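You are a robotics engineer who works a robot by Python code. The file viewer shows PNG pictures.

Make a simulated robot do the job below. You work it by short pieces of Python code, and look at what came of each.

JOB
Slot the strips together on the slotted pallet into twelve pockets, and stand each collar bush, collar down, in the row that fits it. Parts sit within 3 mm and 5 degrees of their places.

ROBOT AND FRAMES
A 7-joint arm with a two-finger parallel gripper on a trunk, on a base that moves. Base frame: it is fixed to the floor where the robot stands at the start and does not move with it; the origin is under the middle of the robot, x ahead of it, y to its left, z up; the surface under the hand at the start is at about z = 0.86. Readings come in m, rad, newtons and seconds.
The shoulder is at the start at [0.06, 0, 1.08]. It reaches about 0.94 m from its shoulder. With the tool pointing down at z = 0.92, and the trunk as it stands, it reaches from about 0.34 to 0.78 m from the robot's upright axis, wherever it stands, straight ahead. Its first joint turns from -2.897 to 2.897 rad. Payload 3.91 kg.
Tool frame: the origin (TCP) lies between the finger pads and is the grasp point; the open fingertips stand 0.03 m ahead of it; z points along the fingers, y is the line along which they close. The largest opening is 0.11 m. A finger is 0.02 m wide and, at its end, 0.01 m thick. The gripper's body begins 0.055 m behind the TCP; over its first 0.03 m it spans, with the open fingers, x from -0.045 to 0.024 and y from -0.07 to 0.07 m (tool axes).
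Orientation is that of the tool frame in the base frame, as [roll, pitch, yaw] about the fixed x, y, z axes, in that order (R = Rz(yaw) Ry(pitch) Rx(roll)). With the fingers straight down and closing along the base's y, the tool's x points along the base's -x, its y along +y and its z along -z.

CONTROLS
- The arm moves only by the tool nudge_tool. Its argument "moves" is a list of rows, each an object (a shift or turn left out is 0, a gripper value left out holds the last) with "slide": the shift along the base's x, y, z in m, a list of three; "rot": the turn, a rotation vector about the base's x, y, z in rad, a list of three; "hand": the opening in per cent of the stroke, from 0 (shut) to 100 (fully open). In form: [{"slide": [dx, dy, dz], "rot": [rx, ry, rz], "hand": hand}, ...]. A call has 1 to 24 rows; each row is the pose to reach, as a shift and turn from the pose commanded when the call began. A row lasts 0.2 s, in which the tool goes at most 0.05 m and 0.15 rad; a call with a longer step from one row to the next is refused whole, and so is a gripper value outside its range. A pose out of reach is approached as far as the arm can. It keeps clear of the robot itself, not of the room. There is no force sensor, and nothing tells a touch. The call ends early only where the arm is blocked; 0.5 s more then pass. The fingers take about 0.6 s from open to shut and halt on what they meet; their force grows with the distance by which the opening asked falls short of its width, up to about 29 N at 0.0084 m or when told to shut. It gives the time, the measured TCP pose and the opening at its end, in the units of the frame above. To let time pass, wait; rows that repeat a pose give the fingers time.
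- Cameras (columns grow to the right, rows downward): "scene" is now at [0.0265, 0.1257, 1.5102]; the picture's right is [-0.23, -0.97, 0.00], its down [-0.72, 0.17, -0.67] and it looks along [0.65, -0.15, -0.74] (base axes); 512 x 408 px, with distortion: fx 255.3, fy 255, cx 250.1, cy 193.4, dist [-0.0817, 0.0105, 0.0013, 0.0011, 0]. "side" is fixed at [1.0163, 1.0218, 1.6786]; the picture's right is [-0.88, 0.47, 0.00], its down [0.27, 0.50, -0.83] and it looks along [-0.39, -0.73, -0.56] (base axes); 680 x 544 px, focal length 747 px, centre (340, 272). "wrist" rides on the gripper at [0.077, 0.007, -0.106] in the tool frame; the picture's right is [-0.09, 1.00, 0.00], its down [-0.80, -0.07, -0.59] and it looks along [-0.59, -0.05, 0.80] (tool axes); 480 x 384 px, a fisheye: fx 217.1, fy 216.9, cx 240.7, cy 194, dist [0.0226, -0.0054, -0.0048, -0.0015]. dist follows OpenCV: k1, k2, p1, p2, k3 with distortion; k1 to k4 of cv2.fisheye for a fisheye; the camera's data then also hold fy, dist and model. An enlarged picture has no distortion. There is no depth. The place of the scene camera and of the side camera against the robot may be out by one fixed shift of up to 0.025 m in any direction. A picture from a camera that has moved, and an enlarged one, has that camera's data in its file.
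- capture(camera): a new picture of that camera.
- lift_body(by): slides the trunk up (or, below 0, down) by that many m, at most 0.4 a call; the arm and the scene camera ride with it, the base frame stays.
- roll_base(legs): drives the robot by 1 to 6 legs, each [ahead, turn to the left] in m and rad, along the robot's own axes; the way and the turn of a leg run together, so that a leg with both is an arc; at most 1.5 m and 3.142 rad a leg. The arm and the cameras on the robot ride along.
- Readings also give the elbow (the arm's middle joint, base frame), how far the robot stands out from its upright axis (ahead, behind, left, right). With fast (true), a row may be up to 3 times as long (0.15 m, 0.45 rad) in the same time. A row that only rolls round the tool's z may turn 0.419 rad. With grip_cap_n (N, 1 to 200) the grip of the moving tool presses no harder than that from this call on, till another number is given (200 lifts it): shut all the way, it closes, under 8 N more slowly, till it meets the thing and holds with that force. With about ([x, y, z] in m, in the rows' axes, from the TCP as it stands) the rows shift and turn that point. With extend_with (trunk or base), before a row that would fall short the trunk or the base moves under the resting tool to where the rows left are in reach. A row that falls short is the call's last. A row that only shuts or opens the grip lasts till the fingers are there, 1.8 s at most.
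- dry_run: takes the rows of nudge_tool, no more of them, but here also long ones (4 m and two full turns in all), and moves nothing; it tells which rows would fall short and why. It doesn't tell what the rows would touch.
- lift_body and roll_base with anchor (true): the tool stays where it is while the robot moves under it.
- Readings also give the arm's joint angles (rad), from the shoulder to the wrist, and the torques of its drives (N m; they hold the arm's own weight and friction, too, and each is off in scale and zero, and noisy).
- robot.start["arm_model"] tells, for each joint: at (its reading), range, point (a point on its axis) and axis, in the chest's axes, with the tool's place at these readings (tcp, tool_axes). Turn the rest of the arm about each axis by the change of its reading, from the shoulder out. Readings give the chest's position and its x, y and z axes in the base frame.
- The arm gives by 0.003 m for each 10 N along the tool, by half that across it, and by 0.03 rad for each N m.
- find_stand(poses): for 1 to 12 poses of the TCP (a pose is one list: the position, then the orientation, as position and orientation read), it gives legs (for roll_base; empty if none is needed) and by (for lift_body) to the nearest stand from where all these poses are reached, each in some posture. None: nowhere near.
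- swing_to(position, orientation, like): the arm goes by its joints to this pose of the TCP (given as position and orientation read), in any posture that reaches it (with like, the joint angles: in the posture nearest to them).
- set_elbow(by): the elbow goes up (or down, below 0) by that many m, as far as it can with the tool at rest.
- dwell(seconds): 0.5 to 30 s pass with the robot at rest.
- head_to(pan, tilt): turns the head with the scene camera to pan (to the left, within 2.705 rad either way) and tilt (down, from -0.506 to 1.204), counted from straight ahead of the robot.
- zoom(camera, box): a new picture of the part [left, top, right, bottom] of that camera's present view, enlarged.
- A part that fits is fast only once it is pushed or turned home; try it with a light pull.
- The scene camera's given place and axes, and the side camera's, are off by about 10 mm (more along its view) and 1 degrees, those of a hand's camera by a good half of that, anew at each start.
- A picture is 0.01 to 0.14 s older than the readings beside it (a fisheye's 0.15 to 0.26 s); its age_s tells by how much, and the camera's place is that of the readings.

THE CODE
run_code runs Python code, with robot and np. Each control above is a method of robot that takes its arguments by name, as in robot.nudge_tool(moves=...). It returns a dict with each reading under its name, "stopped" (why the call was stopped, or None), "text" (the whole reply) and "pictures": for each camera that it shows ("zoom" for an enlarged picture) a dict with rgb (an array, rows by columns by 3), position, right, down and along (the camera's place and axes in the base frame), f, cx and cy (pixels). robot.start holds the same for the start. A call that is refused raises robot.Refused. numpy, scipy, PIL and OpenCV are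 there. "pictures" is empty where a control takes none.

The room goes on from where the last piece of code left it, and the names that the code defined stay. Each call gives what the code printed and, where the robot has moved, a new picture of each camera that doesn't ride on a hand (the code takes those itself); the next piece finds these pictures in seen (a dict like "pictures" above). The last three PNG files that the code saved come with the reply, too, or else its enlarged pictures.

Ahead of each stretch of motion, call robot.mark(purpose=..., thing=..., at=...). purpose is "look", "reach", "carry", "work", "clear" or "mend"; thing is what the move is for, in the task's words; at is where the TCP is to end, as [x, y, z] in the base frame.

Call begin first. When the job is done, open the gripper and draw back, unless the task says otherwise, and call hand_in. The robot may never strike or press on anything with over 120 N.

Request:
begin()

```text
The code runs in /workdir/runs/start0.
t: 0.0
position: [0.349, -0.2188, 1.1473]
orientation: [3.141, 0.0, -3.141]
opening: 0.1096
joint angles: [0.593, -0.026, -0.056, 2.019, -0.002, 1.148, -0.649]
joint torques: [0.1, -8.54, -0.64, -7.97, 0.06, -0.01, 0.07]
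elbow: [0.0806, -0.0174, 1.4628]
trunk travel left (down, up): [-0.525, 0.085]
robot x, y, heading: [-0.001, 0.003, -0.001]
stands out: [0.404, 0.25, 0.258, 0.289]
chest position: [0.0001, 0.0001, 1.0804]
chest axes: [[1.0, 0.0, 0.0], [0.0, 1.0, 0.0], [0.0, 0.0, 1.0]]
head pan, tilt: [-0.232, 0.836]
at 0 s; pictures: scene, side
```

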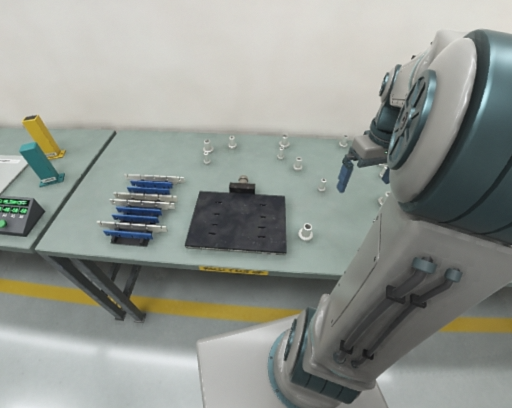

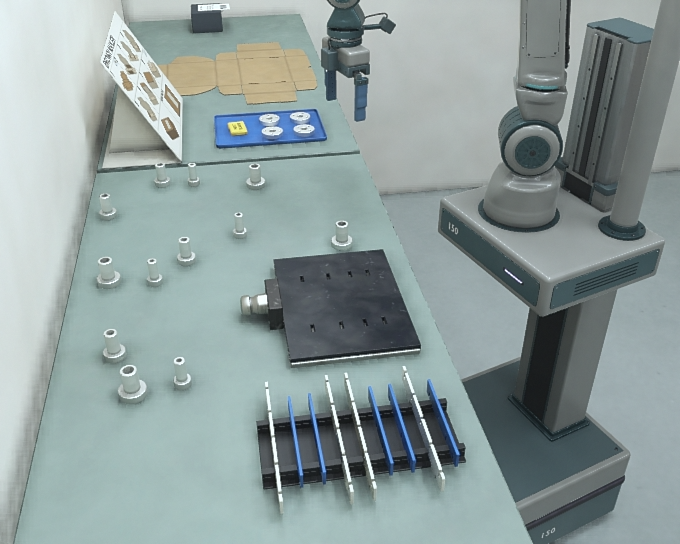

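```python
import numpy as np, cv2
from PIL import Image
print(robot.start.keys())
for k,v in robot.start['pictures'].items():
    print(k,{a:b for a,b in v.items() if a!='rgb'})
print(robot.start['arm_model'])
def save(p,name):
    Image.fromarray(p['rgb'] if isinstance(p,dict) else p).save(name)
z1=robot.zoom(camera='side',box=[235,350,485,530]); 
z2=robot.zoom(camera='side',box=[230,230,440,390]); 
z3=robot.zoom(camera='scene',box=[85,160,205,255])
for z in (z1,z2,z3):
    p=z['pictures']['zoom']; print(p['rgb'].shape,{a:b for a,b in p.items() if a!='rgb'})
```

```text
dict_keys(['stopped', 'text', 't', 'position', 'orientation', 'opening', 'joint angles', 'joint torques', 'elbow', 'trunk travel left (down, up)', 'robot x, y, heading', 'stands out', 'chest position', 'chest axes', 'head pan, tilt', 'pictures', 'arm_model'])
scene {'position': array([0.0265, 0.1257, 1.5102]), 'right': array([-0.2301, -0.9732,  0.    ]), 'down': array([-0.7217,  0.1706, -0.6708]), 'along': array([ 0.6528, -0.1543, -0.7416]), 'f': 255.3, 'cx': 250.1, 'cy': 193.4, 'fy': 255.0, 'dist': array([-0.0817,  0.0105,  0.0013,  0.0011,  0.    ]), 'model': 'radial', 'age_s': 0.028}
wrist {'position': array([ 0.2725, -0.2118,  1.2537]), 'right': array([8.810e-02, 9.961e-01, 3.000e-04]), 'down': array([ 0.8011, -0.071 ,  0.5944]), 'along': array([ 0.592 , -0.0521, -0.8042]), 'f': 217.1, 'cx': 240.7, 'cy': 194.0, 'fy': 216.9, 'dist': array([ 0.0226, -0.0054, -0.0048, -0.0015]), 'model': 'fisheye', 'age_s': 0.189}
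side {'position': array([1.0163, 1.0218, 1.6786]), 'right': array([-0.8807,  0.4737,  0.    ]), 'down': array([ 0.2672,  0.4967, -0.8258]), 'along': array([-0.3912, -0.7272, -0.564 ]), 'f': 747.3, 'cx': 340.0, 'cy': 272.0, 'age_s': 0.08}
{'at': [0.59289, -0.0267, -0.05655, 2.019, -0.00175, 1.14912, -0.64856], 'range': [[-2.86234, 2.86234], [-1.46608, 2.05949], [-2.56563, 2.56563], [0.03491, 2.56563], [-2.86234, 2.86234], [-2.00713, 2.00713], [-3.00197, 3.00197]], 'point': [[0.06, 0.0, -0.1599], [0.06, 0.0, 0.0001], [0.0575, 0.0017, 0.114], [0.0817, -0.0172, 0.3809], [0.1754, -0.0883, 0.3696], [0.3484, -0.2195, 0.2722], [0.3484, -0.2195, 0.2022]], 'axis': [[0.0, 0.0, -1.0], [0.5587, 0.8294, 0.0], [-0.0222, 0.0149, 0.9996], [0.6047, 0.7965, 0.0015], [0.7271, -0.5512, -0.4092], [0.6041, 0.7969, -0.0001], [0.0, -0.0001, -1.0]], 'slides': [False, False, False, False, False, False, False], 'tcp': [0.3484, -0.2195, 0.0672], 'tool_axes': [[-1.0, 0.0, 0.0], [0.0, 1.0, -0.0001], [0.0, -0.0001, -1.0]]}
(544, 680, 3) {'position': array([1.0163, 1.0218, 1.6786]), 'right': array([-0.8807,  0.4737,  0.    ]), 'down': array([ 0.2672,  0.4967, -0.8258]), 'along': array([-0.3912, -0.7272, -0.564 ]), 'f': 2032.7, 'cx': 285.6, 'cy': -185.0, 'age_s': 0.08}
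(544, 680, 3) {'position': array([1.0163, 1.0218, 1.6786]), 'right': array([-0.8807,  0.4737,  0.    ]), 'down': array([ 0.2672,  0.4967, -0.8258]), 'along': array([-0.3912, -0.7272, -0.564 ]), 'f': 2419.9, 'cx': 356.2, 'cy': 149.0, 'age_s': 0.08}
(410, 512, 3) {'position': array([0.0265, 0.1257, 1.5102]), 'right': array([-0.2301, -0.9732,  0.    ]), 'down': array([-0.7217,  0.1706, -0.6708]), 'along': array([ 0.6528, -0.1543, -0.7416]), 'f': 1029.2, 'cx': 694.1, 'cy': 146.0, 'age_s': 0.028}
at 0 s; pictures: 002_zoom.png, 003_zoom.png, 004_zoom.png
```

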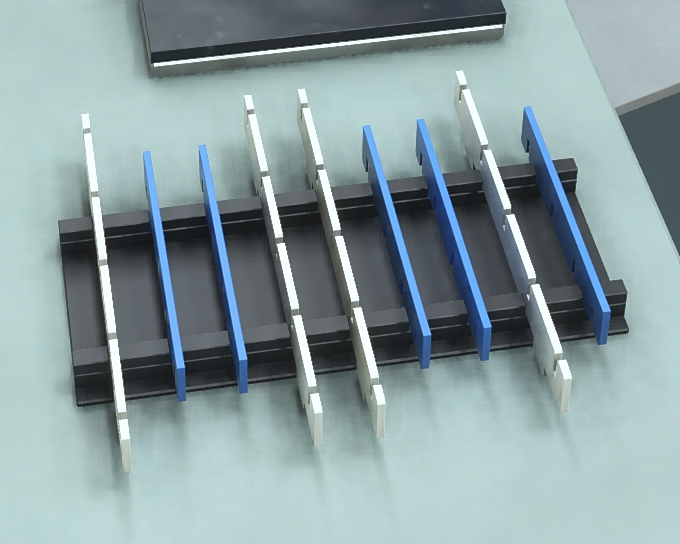

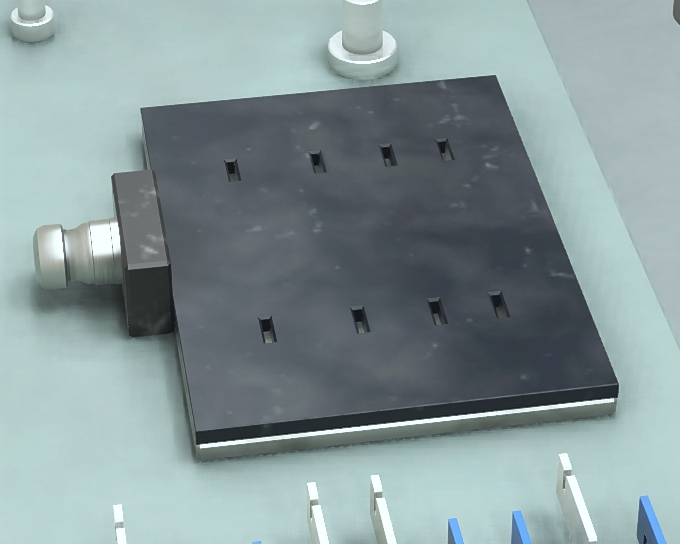

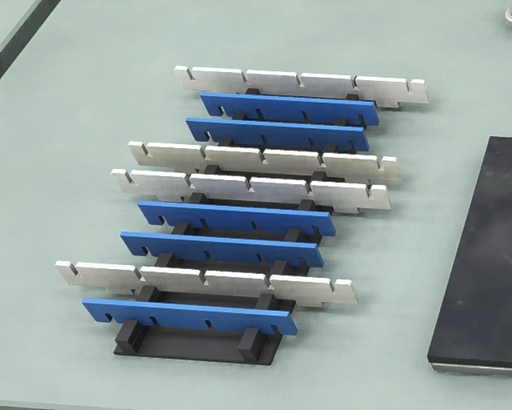

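```python
def Z(cam,box,name=None,scale=2):
    p=robot.zoom(camera=cam,box=box)['pictures']['zoom']
    if name:
        im=cv2.resize(p['rgb'],None,fx=scale,fy=scale,interpolation=cv2.INTER_CUBIC); save(im,name)
    return p
za=Z('scene',[92,205,177,255],'a.png')
zb=Z('scene',[105,165,190,225],'b.png')
zc=Z('scene',[178,168,298,262],'c.png')
save(robot.start['pictures']['wrist'],'w0.png')
save(cv2.resize(za['rgb'],None,fx=2,fy=2,interpolation=cv2.INTER_CUBIC),'a.png')
save(cv2.resize(zb['rgb'],None,fx=2,fy=2,interpolation=cv2.INTER_CUBIC),'b.png')
save(cv2.resize(zc['rgb'],None,fx=2,fy=2,interpolation=cv2.INTER_CUBIC),'c.png')
```

```text
at 0 s; pictures: a.png, b.png, c.png
```

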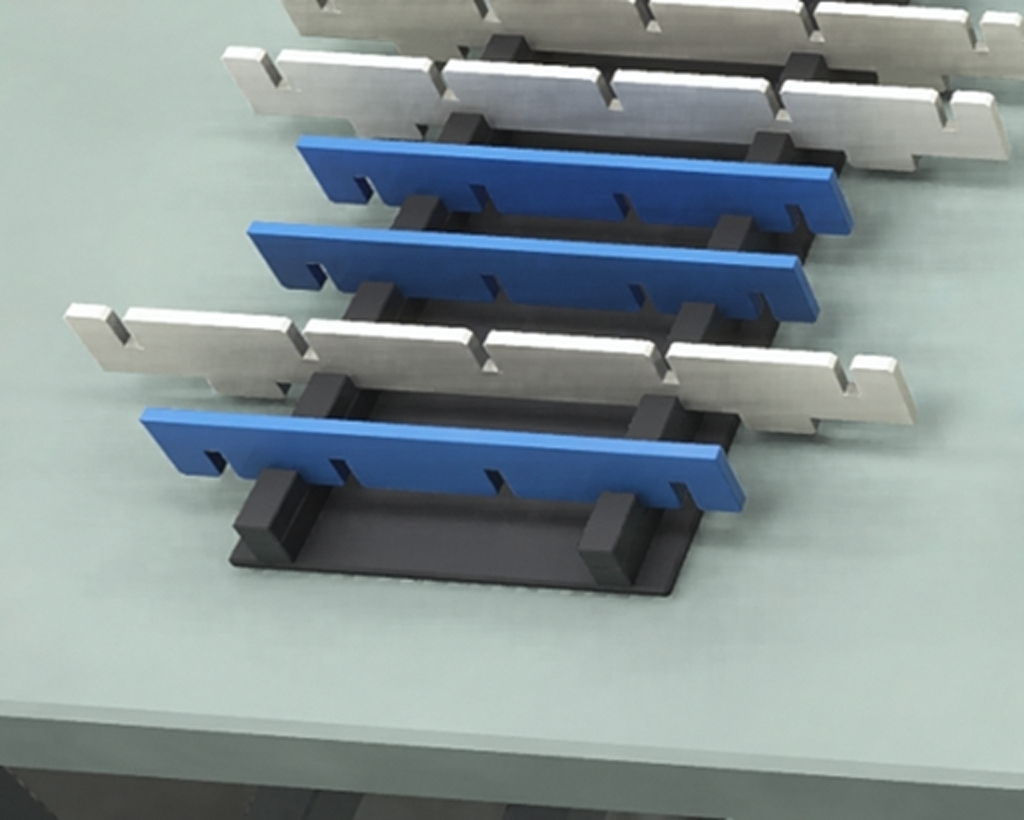

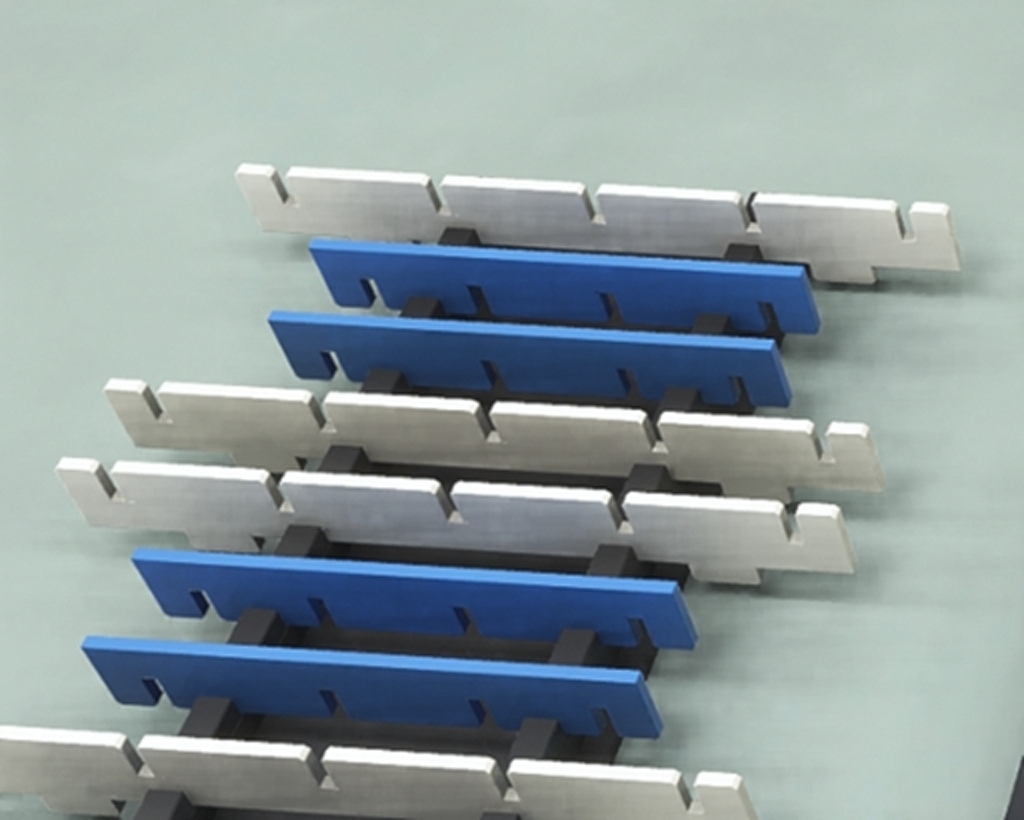

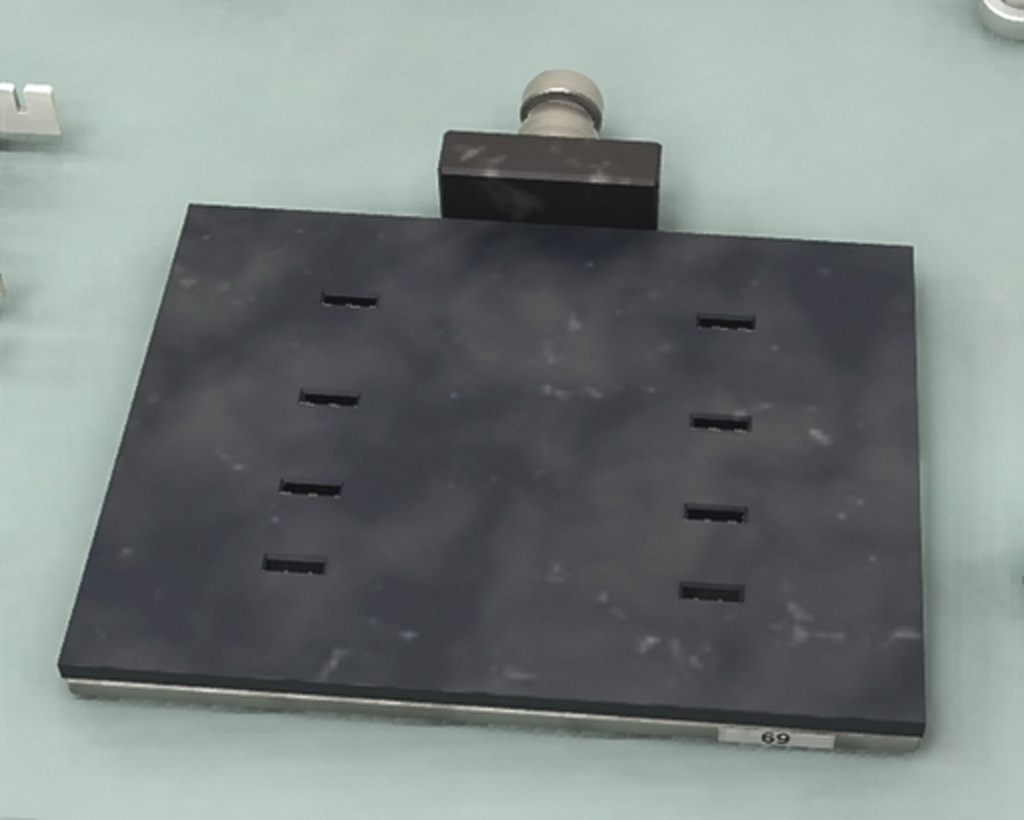

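View /workdir/runs/start0/w0.png

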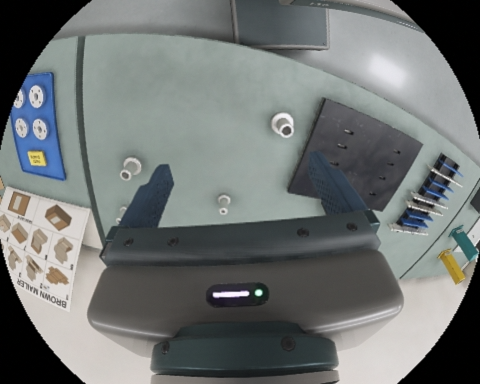

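```python
zs1=Z('side',[80,150,280,310],'a.png',1.5)
zs2=Z('side',[80,300,220,412],'b.png',1.5)
zs3=Z('scene',[190,120,410,250],'c.png',2)
```

```text
at 0 s; pictures: a.png, b.png, c.png
```

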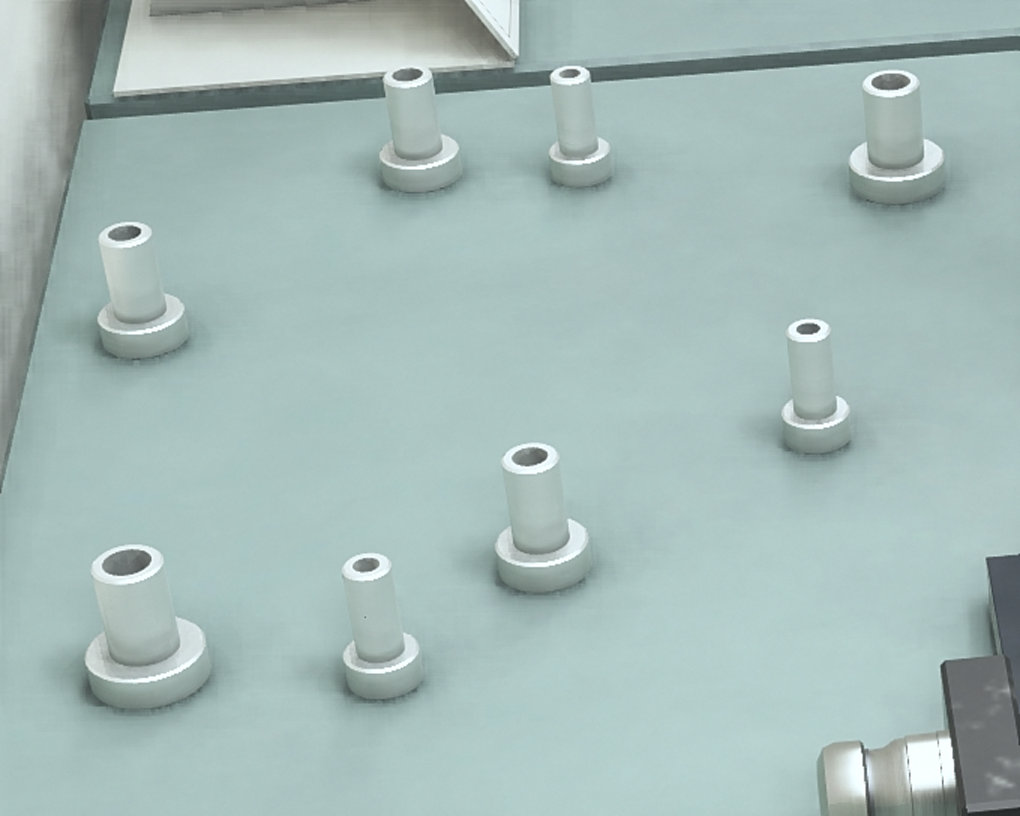

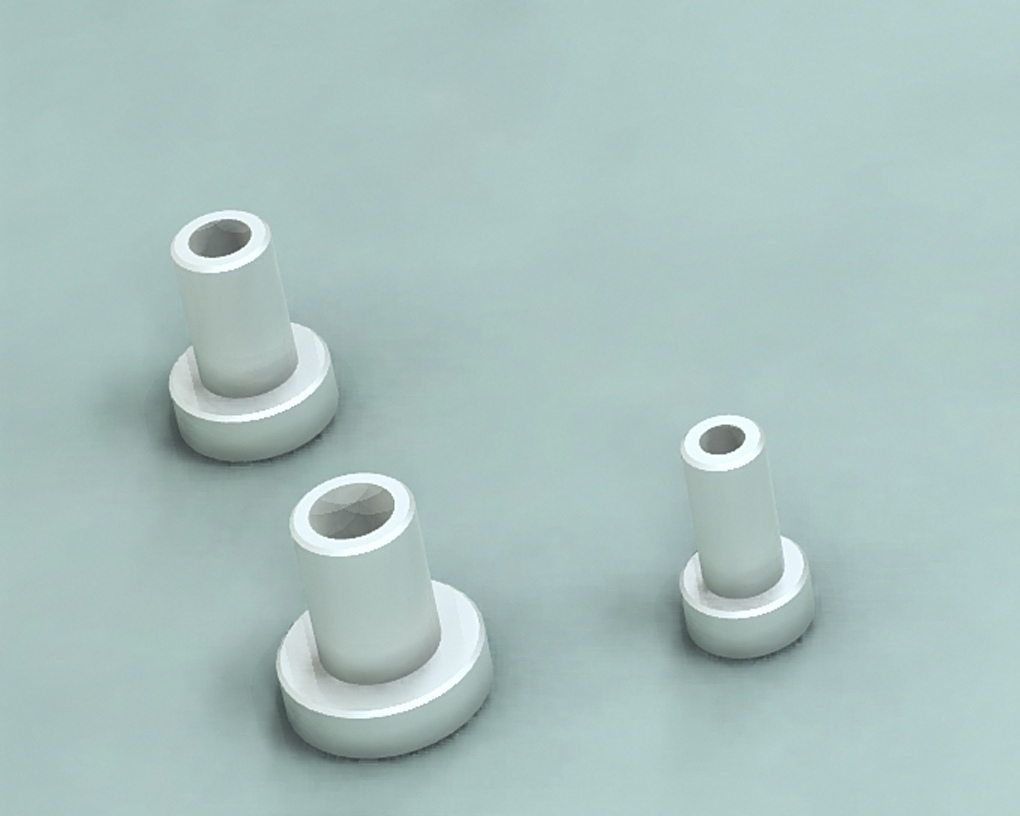

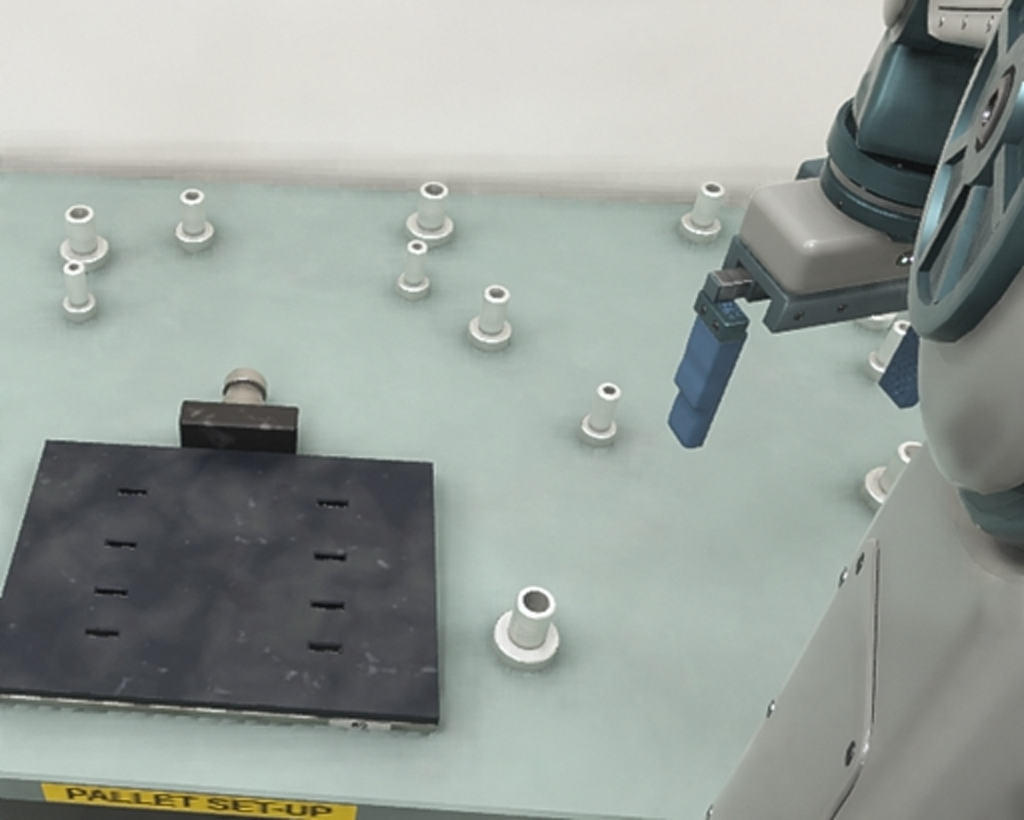

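```python
from scipy.spatial.transform import Rotation as Rot
from scipy.optimize import least_squares
def camR(p):
    M=np.stack([p['right'],p['down'],p['along']],1); U,_,Vt=np.linalg.svd(M); return U@Vt
def nrm(p,u,v,s=1):
    # pixel in image scaled by s -> normalized coords (pinhole pictures)
    u=(u+0.5)/s-0.5; v=(v+0.5)/s-0.5
    return np.array([(u-p['cx'])/p['f'],(v-p['cy'])/p.get('fy',p['f']),1.0])
def ray(p,u,v,s=1):
    d=camR(p)@nrm(p,u,v,s); return np.array(p['position']),d/np.linalg.norm(d)
def tri(rays):
    A=np.zeros((3,3));b=np.zeros(3)
    for o,d in rays:
        P=np.eye(3)-np.outer(d,d);A+=P;b+=P@o
    x=np.linalg.solve(A,b)
    return x,[np.linalg.norm(np.cross(x-o,d)) for o,d in rays]
def onz(r,z):
    o,d=r; return o+d*(z-o[2])/d[2]
p2=z2['pictures']['zoom']; p1=z1['pictures']['zoom']
pairs={'FL':((190,205),(196,432)),'FR':((913,247),(141,108)),'NR':((925,722),(496,75)),'NL':((59,664),(619,383)),
'L4':((350,299),(267,330)),'L3':((329,398),(360,320)),'L2':((310,487),(437,311)),'L1':((294,564),(499,304)),
'R4':((726,322),(233,170)),'R3':((720,422),(318,162)),'R2':((715,513),(388,155)),'R1':((712,592),(445,150))}
for k,(a,b) in pairs.items():
    x,e=tri([ray(zc,*a,2),ray(p2,*b)]);print(k,x.round(4),np.round(e,4))
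print(zc['rgb'].shape,zc['f'],zc.get('fy'),zc['cx'],zc['cy'])
```

```text
FL [0.6448 0.1584 0.8648] [0.0003 0.0003]
FR [ 0.5506 -0.1187  0.8716] [0.0004 0.0004]
NR [ 0.3449 -0.0509  0.8745] [0.0041 0.0041]
NL [0.437  0.2259 0.8669] [0.0045 0.0045]
L4 [0.5774 0.1031 0.8673] [0.0011 0.0011]
L3 [0.53   0.1186 0.8677] [0.0019 0.0019]
L2 [0.4903 0.1316 0.8684] [0.0026 0.0026]
L1 [0.4581 0.142  0.8688] [0.0032 0.0032]
R4 [ 0.5299 -0.0358  0.8708] [0.0008 0.0008]
R3 [ 0.4829 -0.0201  0.8714] [0.0018 0.0018]
R2 [ 0.4436 -0.0073  0.8718] [0.0024 0.0024]
R1 [0.4115 0.0029 0.8717] [0.0033 0.0033]
(410, 512, 3) 1077.7 None 308.4 112.1
at 0 s; pictures: none, as the robot has not moved
```

```python
bp={'A':((80,214),(zs2,(352,511))),'B':((74,268),(zs2,(722,439))),'C':((192,196),(zs2,(219,238))),
'D':((433,190),(zs1,(127,562))),'E':((417,246),(zs1,(366,565))),'F':((496,293),(zs1,(530,456))),'G':((608,391),(zs1,(808,328))),'H':((712,189),(zs1,(124,232)))}
B0={}
for k,(a,(p,b)) in bp.items():
    x,e=tri([ray(zs3,*a,2),ray(p,*b,1.5)]);print(k,x.round(4),np.round(e,4),np.hypot(*x[:2]).round(3));B0[k]=x
zt=np.mean([v[2] for v in B0.values()])
for k,(p,b) in {'I':(zs1,(407,74)),'J':(zs1,(569,73)),'K':(zs1,(891,81))}.items():
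    B0[k]=onz(ray(p,*b,1.5),zt+0.004);print(k,B0[k].round(4),np.hypot(*B0[k][:2]).round(3))
B0['L']=onz(ray(zs3,536,601,2),zt);print(B0['L'])
# rack strips
rp={'w9L':((zb,(238,168)),(126,425)),'w9R':((zb,(948,207)),(86,116)),'b1L':((za,(143,412)),(604,311)),'b1R':((za,(722,450)),(527,108)),'w2L':((za,(68,309)),(566,364)),'w2R':((za,(895,360)),(460,73))}
for k,((p,a),b) in rp.items():
    x,e=tri([ray(p,*a,2),ray(p1,*b)]);print(k,x.round(4),np.round(e,4),np.hypot(*x[:2]).round(3))
```

```text
A [0.8904 0.098  0.8935] [0.0042 0.0042] 0.896
B [0.8137 0.1125 0.8942] [0.0033 0.0033] 0.821
C [ 0.8925 -0.0042  0.8955] [0.005 0.005] 0.893
D [ 0.8477 -0.2182  0.8993] [0.0061 0.0061] 0.875
E [ 0.7708 -0.1772  0.8995] [0.0044 0.0044] 0.791
F [ 0.6938 -0.2194  0.9016] [0.0039 0.0039] 0.728
G [ 0.5642 -0.2583  0.9042] [0.0028 0.0028] 0.62
H [ 0.7882 -0.4631  0.9031] [0.0075 0.0075] 0.914
I [ 0.6378 -0.5691  0.9029] 0.855
J [ 0.5722 -0.535   0.9029] 0.783
K [ 0.4457 -0.4576  0.9029] 0.639
[ 0.39994308 -0.13422245  0.89885695]
w9L [0.7782 0.4195 0.882 ] [0.0016 0.0016] 0.884
w9R [0.7085 0.2075 0.8813] [0.0007 0.0007] 0.738
b1L [0.5345 0.4644 0.8804] [0.0034 0.0034] 0.708
b1R [0.4853 0.3182 0.8821] [0.0049 0.0049] 0.58
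w2L [0.5724 0.4866 0.8832] [0.0022 0.0022] 0.751
w2R [0.5031 0.2746 0.8825] [0.0049 0.0049] 0.573
at 0 s; pictures: none, as the robot has not moved
```

```python
st0=robot.start
wa=Z('wrist',[280,85,440,225],'a.png',2)
wb=Z('wrist',[100,130,260,258],'b.png',2)
wc=Z('wrist',[370,140,480,245],'c.png',2)
for p in (wa,wb,wc): print(p['rgb'].shape,{a:b for a,b in p.items() if a!='rgb'})
print(st0['position'],st0['orientation'],st0['opening'])
```

```text
(480, 480, 3) {'position': array([ 0.2725, -0.2118,  1.2537]), 'right': array([8.810e-02, 9.961e-01, 3.000e-04]), 'down': array([ 0.8011, -0.071 ,  0.5944]), 'along': array([ 0.592 , -0.0521, -0.8042]), 'f': 369.9, 'cx': -68.2, 'cy': 352.6, 'age_s': 0.189}
(480, 480, 3) {'position': array([ 0.2725, -0.2118,  1.2537]), 'right': array([8.810e-02, 9.961e-01, 3.000e-04]), 'down': array([ 0.8011, -0.071 ,  0.5944]), 'along': array([ 0.592 , -0.0521, -0.8042]), 'f': 553.4, 'cx': 429.0, 'cy': 239.8, 'age_s': 0.189}
(480, 480, 3) {'position': array([ 0.2725, -0.2118,  1.2537]), 'right': array([8.810e-02, 9.961e-01, 3.000e-04]), 'down': array([ 0.8011, -0.071 ,  0.5944]), 'along': array([ 0.592 , -0.0521, -0.8042]), 'f': 186.4, 'cx': 80.1, 'cy': 399.6, 'age_s': 0.189}
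[0.349, -0.2188, 1.1473] [3.141, 0.0, -3.141] 0.1096
at 0 s; pictures: a.png, b.png, c.png
```

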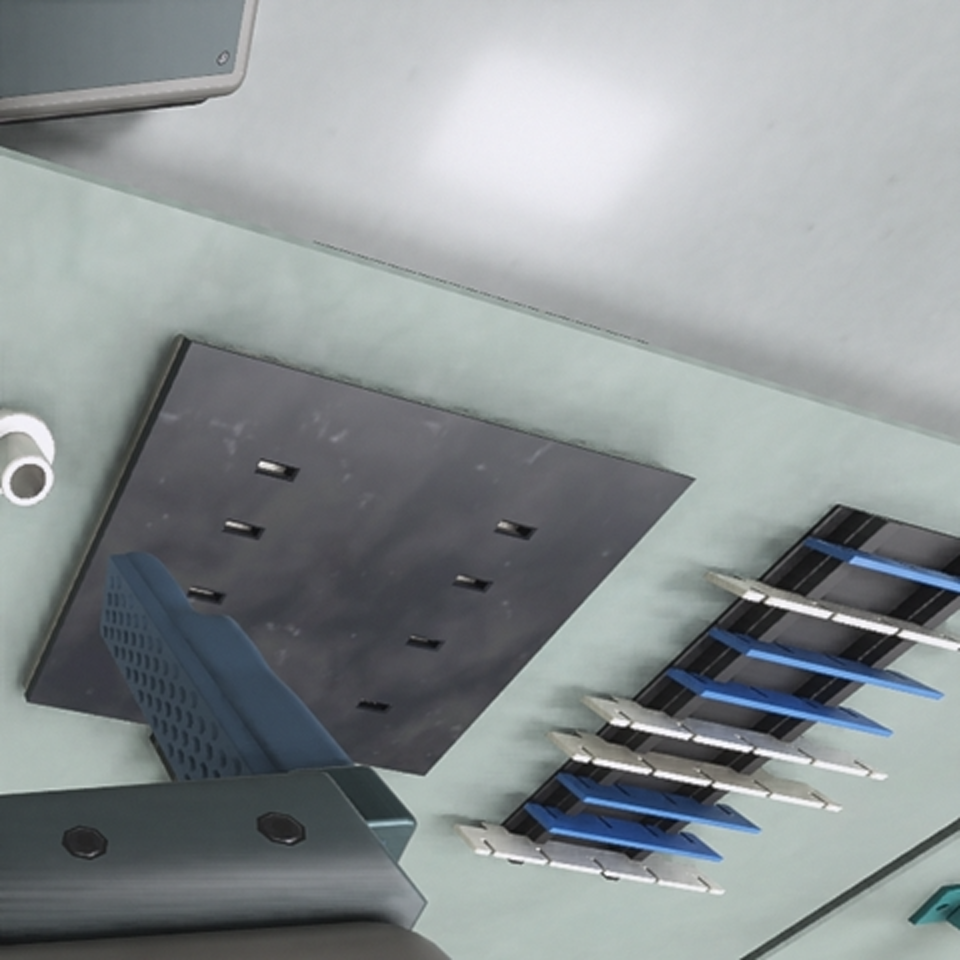

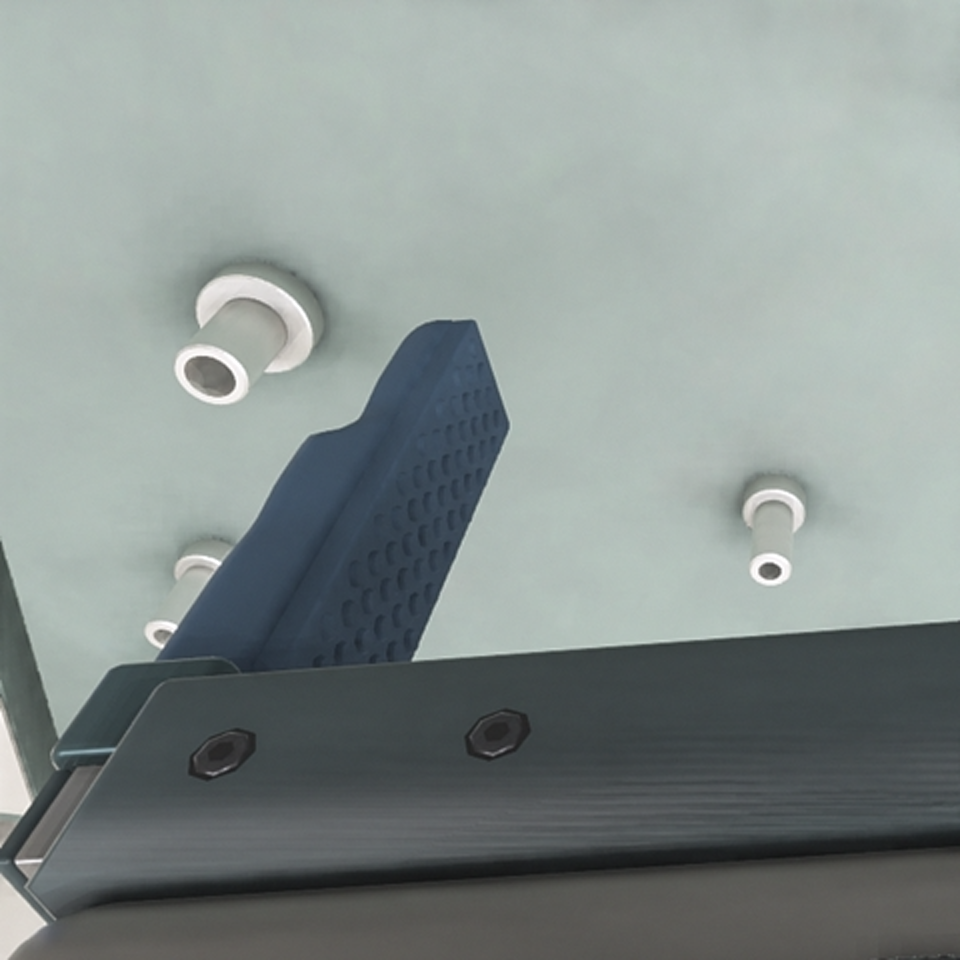

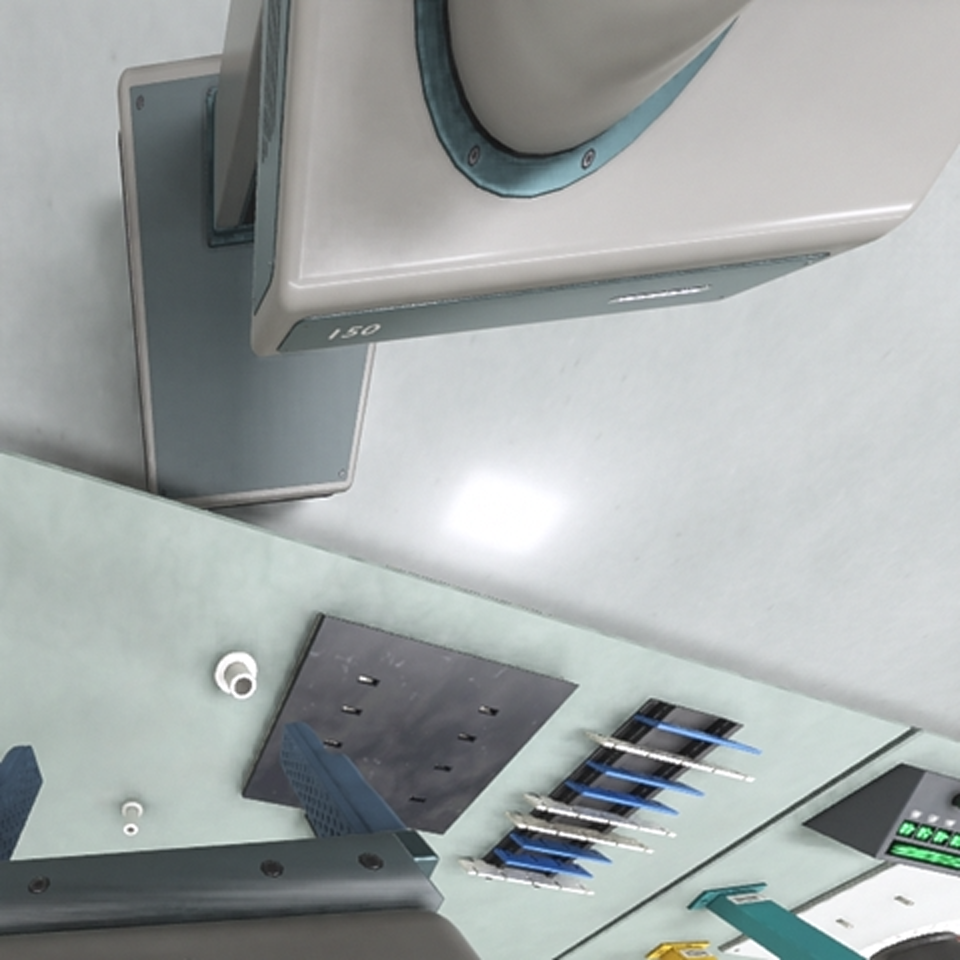

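```python
sd=st0['pictures']['side']
print('plat FR',tri([ray(wc,285,310,2),ray(sd,441,201)]))
print('plat FL',tri([ray(wc,905,222,2),ray(sd,547,286)]))
e1=onz(ray(wc,0,452,2),0.86);e2=onz(ray(wc,958,738,2),0.86);print(e1,e2,np.arctan2(*(e2-e1)[:2]))
th=-0.325; U=np.array([np.cos(th),np.sin(th),0]);V=np.array([-np.sin(th),np.cos(th),0])
print(e1@U,e2@U)
for px in [(150,495),(352,490),(125,72)]: print('base',onz(ray(wc,*px,2),0.3), onz(ray(wc,*px,2),0.2))
for k,b in {'NR':(187,339),'NL':(694,479),'FL':(424,774),'FR':(27,700)}.items():
    a,c=pairs[k]; print(k,tri([ray(wa,*b,2),ray(p2,*c),ray(zc,*a,2)]),onz(ray(wa,*b,2),0.88))
AM=st0['arm_model']
def fk(q):
    T=np.eye(4);Ts=[]
    for i in range(7):
        a=np.array(AM['axis'][i]);a=a/np.linalg.norm(a);p=np.array(AM['point'][i])
        R=Rot.from_rotvec(a*(q[i]-AM['at'][i])).as_matrix();M=np.eye(4);M[:3,:3]=R;M[:3,3]=p-R@p;T=T@M;Ts.append(T)
    E=np.eye(4);E[:3,:3]=np.array(AM['tool_axes']).T;E[:3,3]=AM['tcp']
    return T@E,Ts
P=np.array(AM['point'])
for q4 in (0.035,0.3,0.6,0.8,2.3,2.45,2.565):
    q=np.array(AM['at']);q[3]=q4;T,Ts=fk(q);w=Ts[4]@np.r_[P[5],1];print(q4,np.linalg.norm(w[:3]-P[1]))
zt_=Z('scene',[20,225,320,408],'a.png',2)
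```

```text
plat FR (array([ 0.16558546, -0.12247082,  0.8960474 ]), [np.float64(0.01032716090451145), np.float64(0.01032716090451149)])
plat FL (array([0.16719022, 0.2251884 , 0.89020622]), [np.float64(0.005922869795701552), np.float64(0.0059228697957014916)])
[ 0.21655811 -0.33213182  0.86      ] [0.5552881  0.70049164 0.86      ] 0.31696868047419535
0.3112740614752185 0.30254603140599945
base [ 0.22428472 -0.22855395  0.3       ] [ 0.21922912 -0.23031068  0.2       ]
base [0.2517524  0.16887807 0.3       ] [0.24957692 0.20879399 0.2       ]
base [-0.20331781 -0.21611362  0.3       ] [-0.25320958 -0.21656593  0.2       ]
NR (array([ 0.34839167, -0.05780946,  0.86835208]), [np.float64(0.009431214082727924), np.float64(0.010068616718534745), np.float64(0.003185137541381589)]) [ 0.35189583 -0.06967164  0.88      ]
NL (array([0.44173824, 0.22370006, 0.86389353]), [np.float64(0.008681221441048492), np.float64(0.009386148454463436), np.float64(0.0008178878692512657)]) [0.4413026 0.2002062 0.88     ]
FL (array([0.64846244, 0.15516313, 0.8630644 ]), [np.float64(0.007458909844469229), np.float64(0.004903547170771865), np.float64(0.0033770859310662273)]) [0.63799523 0.1350103  0.88      ]
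FR (array([ 0.55388876, -0.12523238,  0.86907273]), [np.float64(0.008970418700159105), np.float64(0.005253391540368959), np.float64(0.005527189537201816)]) [ 0.55218724 -0.1342749   0.88      ]
0.035 0.7310562053964805
0.3 0.7329615508598751
0.6 0.7196451611256597
0.8 0.701771341066956
2.3 0.3681638285422132
2.45 0.3197580430204757
2.565 0.2814696976426638
at 0 s; pictures: a.png
```

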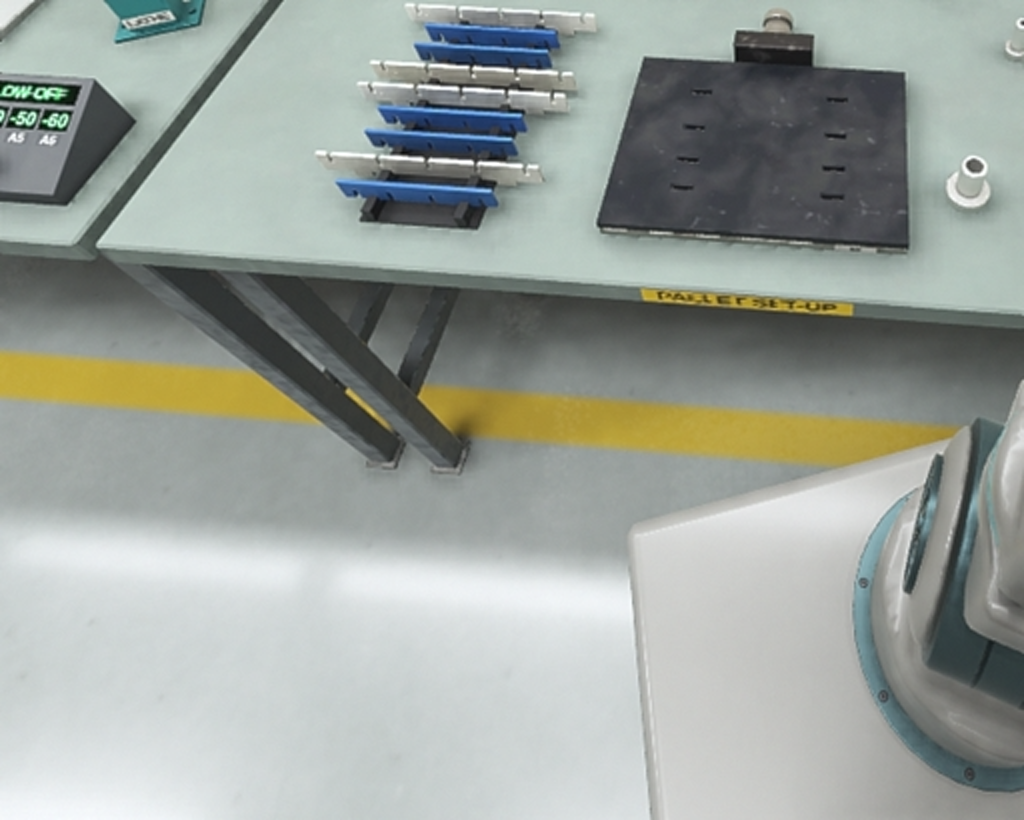

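```python
import time, pickle
def RT(r):
    T=np.eye(4);T[:3,:3]=Rot.from_euler('xyz',r['orientation']).as_matrix();T[:3,3]=r['position'];return T
def fullpix(p,n):
    # normalized coords (N,2) -> pixel in the un-enlarged picture
    n=np.atleast_2d(n).astype(float)
    K=np.array([[p['f'],0,p['cx']],[0,p.get('fy',p['f']),p['cy']],[0,0,1]])
    if p.get('model')=='fisheye': return cv2.fisheye.distortPoints(n[None],K,np.array(p['dist'],float))[0]
    if p.get('model')=='radial': return cv2.projectPoints(np.c_[n,np.ones(len(n))],np.zeros(3),np.zeros(3),K,np.array(p['dist'],float))[0][:,0]
    return n*p['f']+[p['cx'],p['cy']]
def fullnrm(p,px):
    px=np.atleast_2d(px).astype(float)
    K=np.array([[p['f'],0,p['cx']],[0,p.get('fy',p['f']),p['cy']],[0,0,1]])
    if p.get('model')=='fisheye': return cv2.fisheye.undistortPoints(px[None],K,np.array(p['dist'],float))[0]
    if p.get('model')=='radial': return cv2.undistortPoints(px[None],K,np.array(p['dist'],float))[:,0]
    return (px-[p['cx'],p['cy']])/p['f']
TILE={'scene':(85,68),'side':(113,90),'wrist':(70,70)}
FM={'scene':1500.,'side':4400.,'wrist':1200.}
def mosaic(cam,box,F=None,tile=None):
    r=robot.capture(camera=cam);p=r['pictures'][cam];F=F or FM[cam]
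    H,W=p['rgb'].shape[:2];tw,thh=tile or TILE[cam];l,t,rr,b=box
    nx=max(1,int(np.ceil((rr-l-tw)/(tw*0.88)))+1);ny=max(1,int(np.ceil((b-t-thh)/(thh*0.88)))+1)
    s=np.linspace(0,1,9)
    per=np.array([(l+(rr-l)*a,y) for a in s for y in (t,b)]+[(x,t+(b-t)*a) for a in s for x in (l,rr)])
    n=fullnrm(p,per);lo=n.min(0);hi=n.max(0)
    w,h=np.ceil((hi-lo)*F).astype(int);cx,cy=-lo*F
    acc=np.zeros((h,w,3),np.float32);ws=np.zeros((h,w),np.float32)
    for x0 in np.linspace(l,max(l,rr-tw),nx):
        for y0 in np.linspace(t,max(t,b-thh),ny):
            x0=int(round(min(x0,W-tw)));y0=int(round(min(y0,H-thh)))
            z=robot.zoom(camera=cam,box=[x0,y0,x0+tw,y0+thh])['pictures']['zoom']
            k=F/z['f'];M=np.array([[k,0,cx-k*z['cx']],[0,k,cy-k*z['cy']]])
            hh,ww=z['rgb'].shape[:2]
            wt=np.minimum.outer(np.minimum(np.arange(hh),hh-1-np.arange(hh)),np.minimum(np.arange(ww),ww-1-np.arange(ww))).astype(np.float32)
            wt=np.clip(wt-2,0,40)**2*min(1,1/k)**4
            a=cv2.warpAffine(z['rgb'].astype(np.float32),M,(w,h),flags=cv2.INTER_CUBIC);wv=cv2.warpAffine(wt,M,(w,h))
            acc+=a*wv[...,None];ws+=wv
    img=np.clip(acc/np.maximum(ws,1e-6)[...,None],0,255).astype(np.uint8)
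    return dict(cam=cam,rgb=img,f=F,cx=cx,cy=cy,position=np.array(p['position']),right=p['right'],down=p['down'],along=p['along'],full=p,read={k:v for k,v in r.items() if k not in('pictures','text')})
t0=time.time()
VW={}
VW['sc0']=mosaic('scene',[85,125,400,262]);print(time.time()-t0)
VW['sd0']=mosaic('side',[85,150,475,525]);print(time.time()-t0)
VW['sd0g']=mosaic('side',[300,40,400,130])
VW['w0']=mosaic('wrist',[110,90,440,225],F=900);print(time.time()-t0)
for k,v in VW.items(): print(k,v['rgb'].shape)
print(VW['w0']['read'])
save(VW['sc0'],'a.png');save(VW['sd0g'],'b.png');save(VW['w0'],'c.png')
```

```text
7.054715156555176
22.117873907089233
33.49719047546387
sc0 (842, 1926, 3)
sd0 (2208, 2297, 3)
sd0g (530, 589, 3)
w0 (868, 1986, 3)
{'stopped': None, 'taken': ''}
at 0 s; pictures: a.png, b.png, c.png
```

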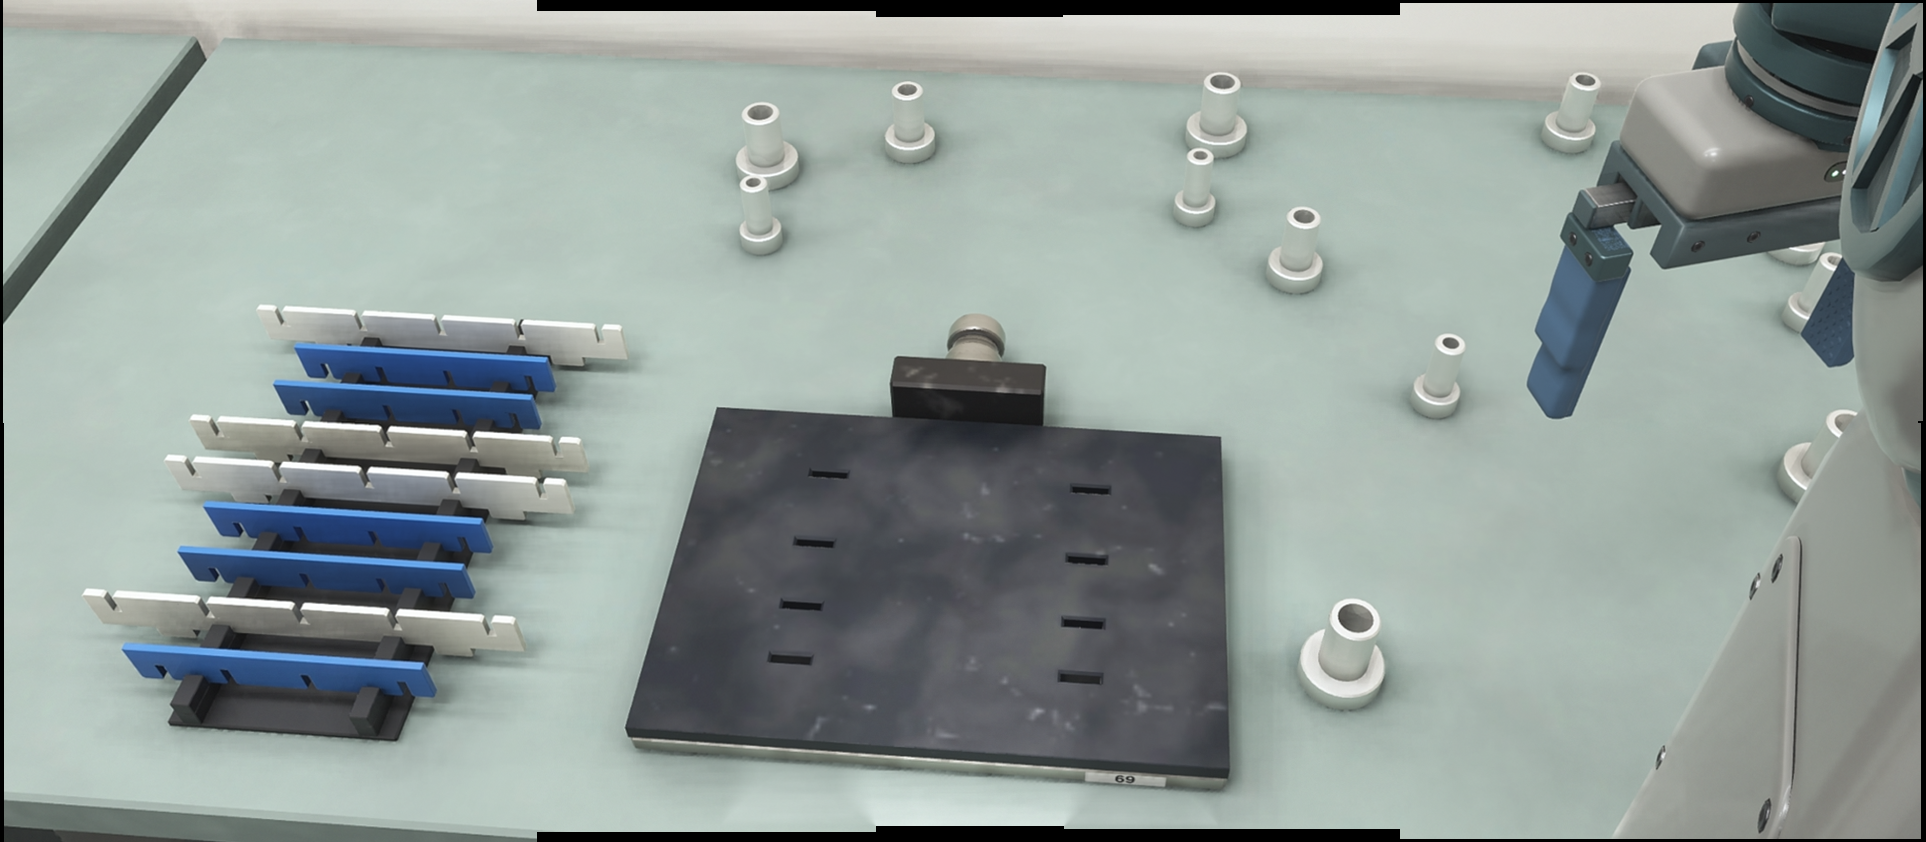

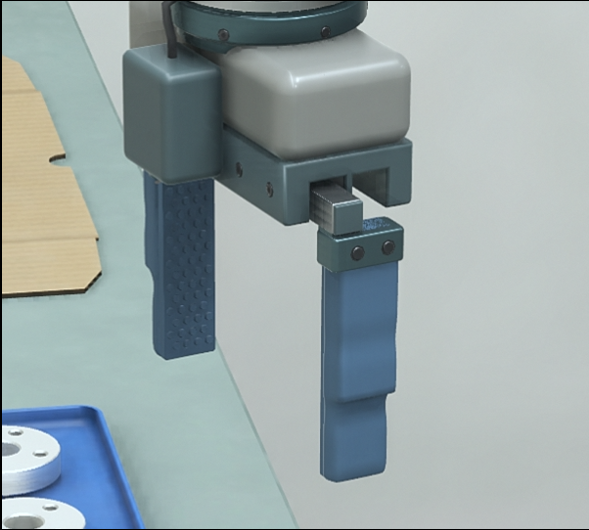

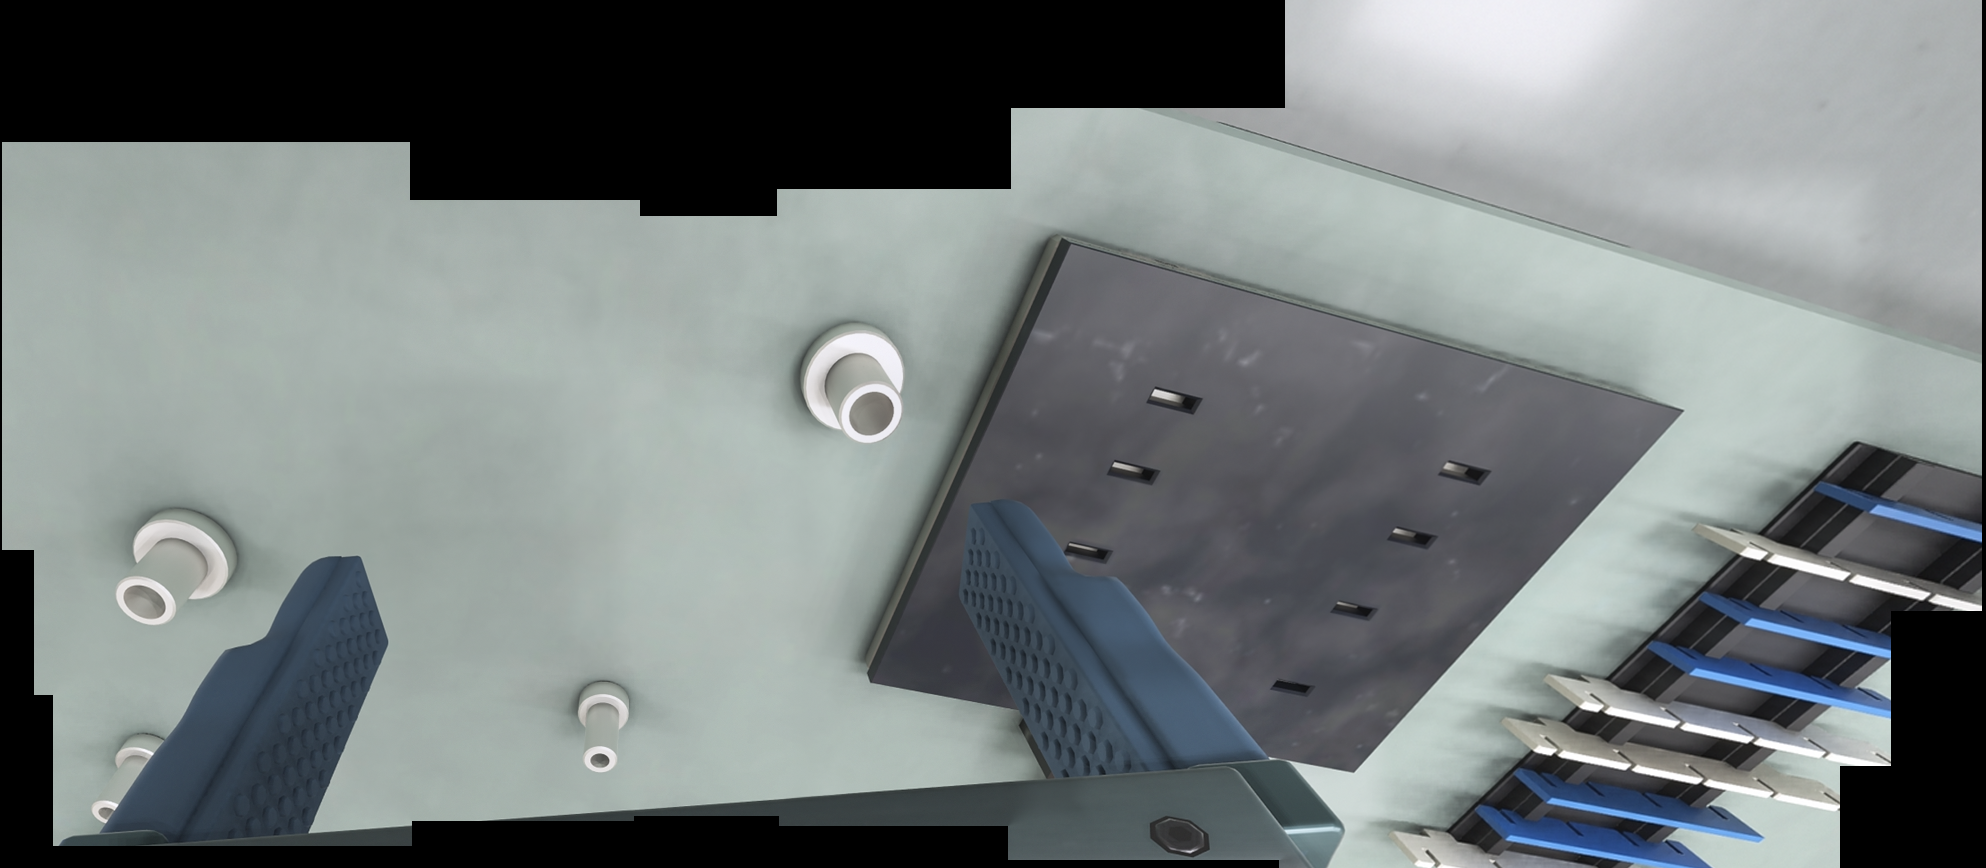

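```python
for k in VW: VW[k]['read']={a:b for a,b in st0.items() if a not in('pictures','text','arm_model')}
im=VW['sd0']['rgb']
save(im[0:950,0:1700],'a.png');save(im[550:1350,850:2050],'b.png');save(im[1230:2208,950:2297],'c.png')
```

```text
at 0 s; pictures: a.png, b.png, c.png
```

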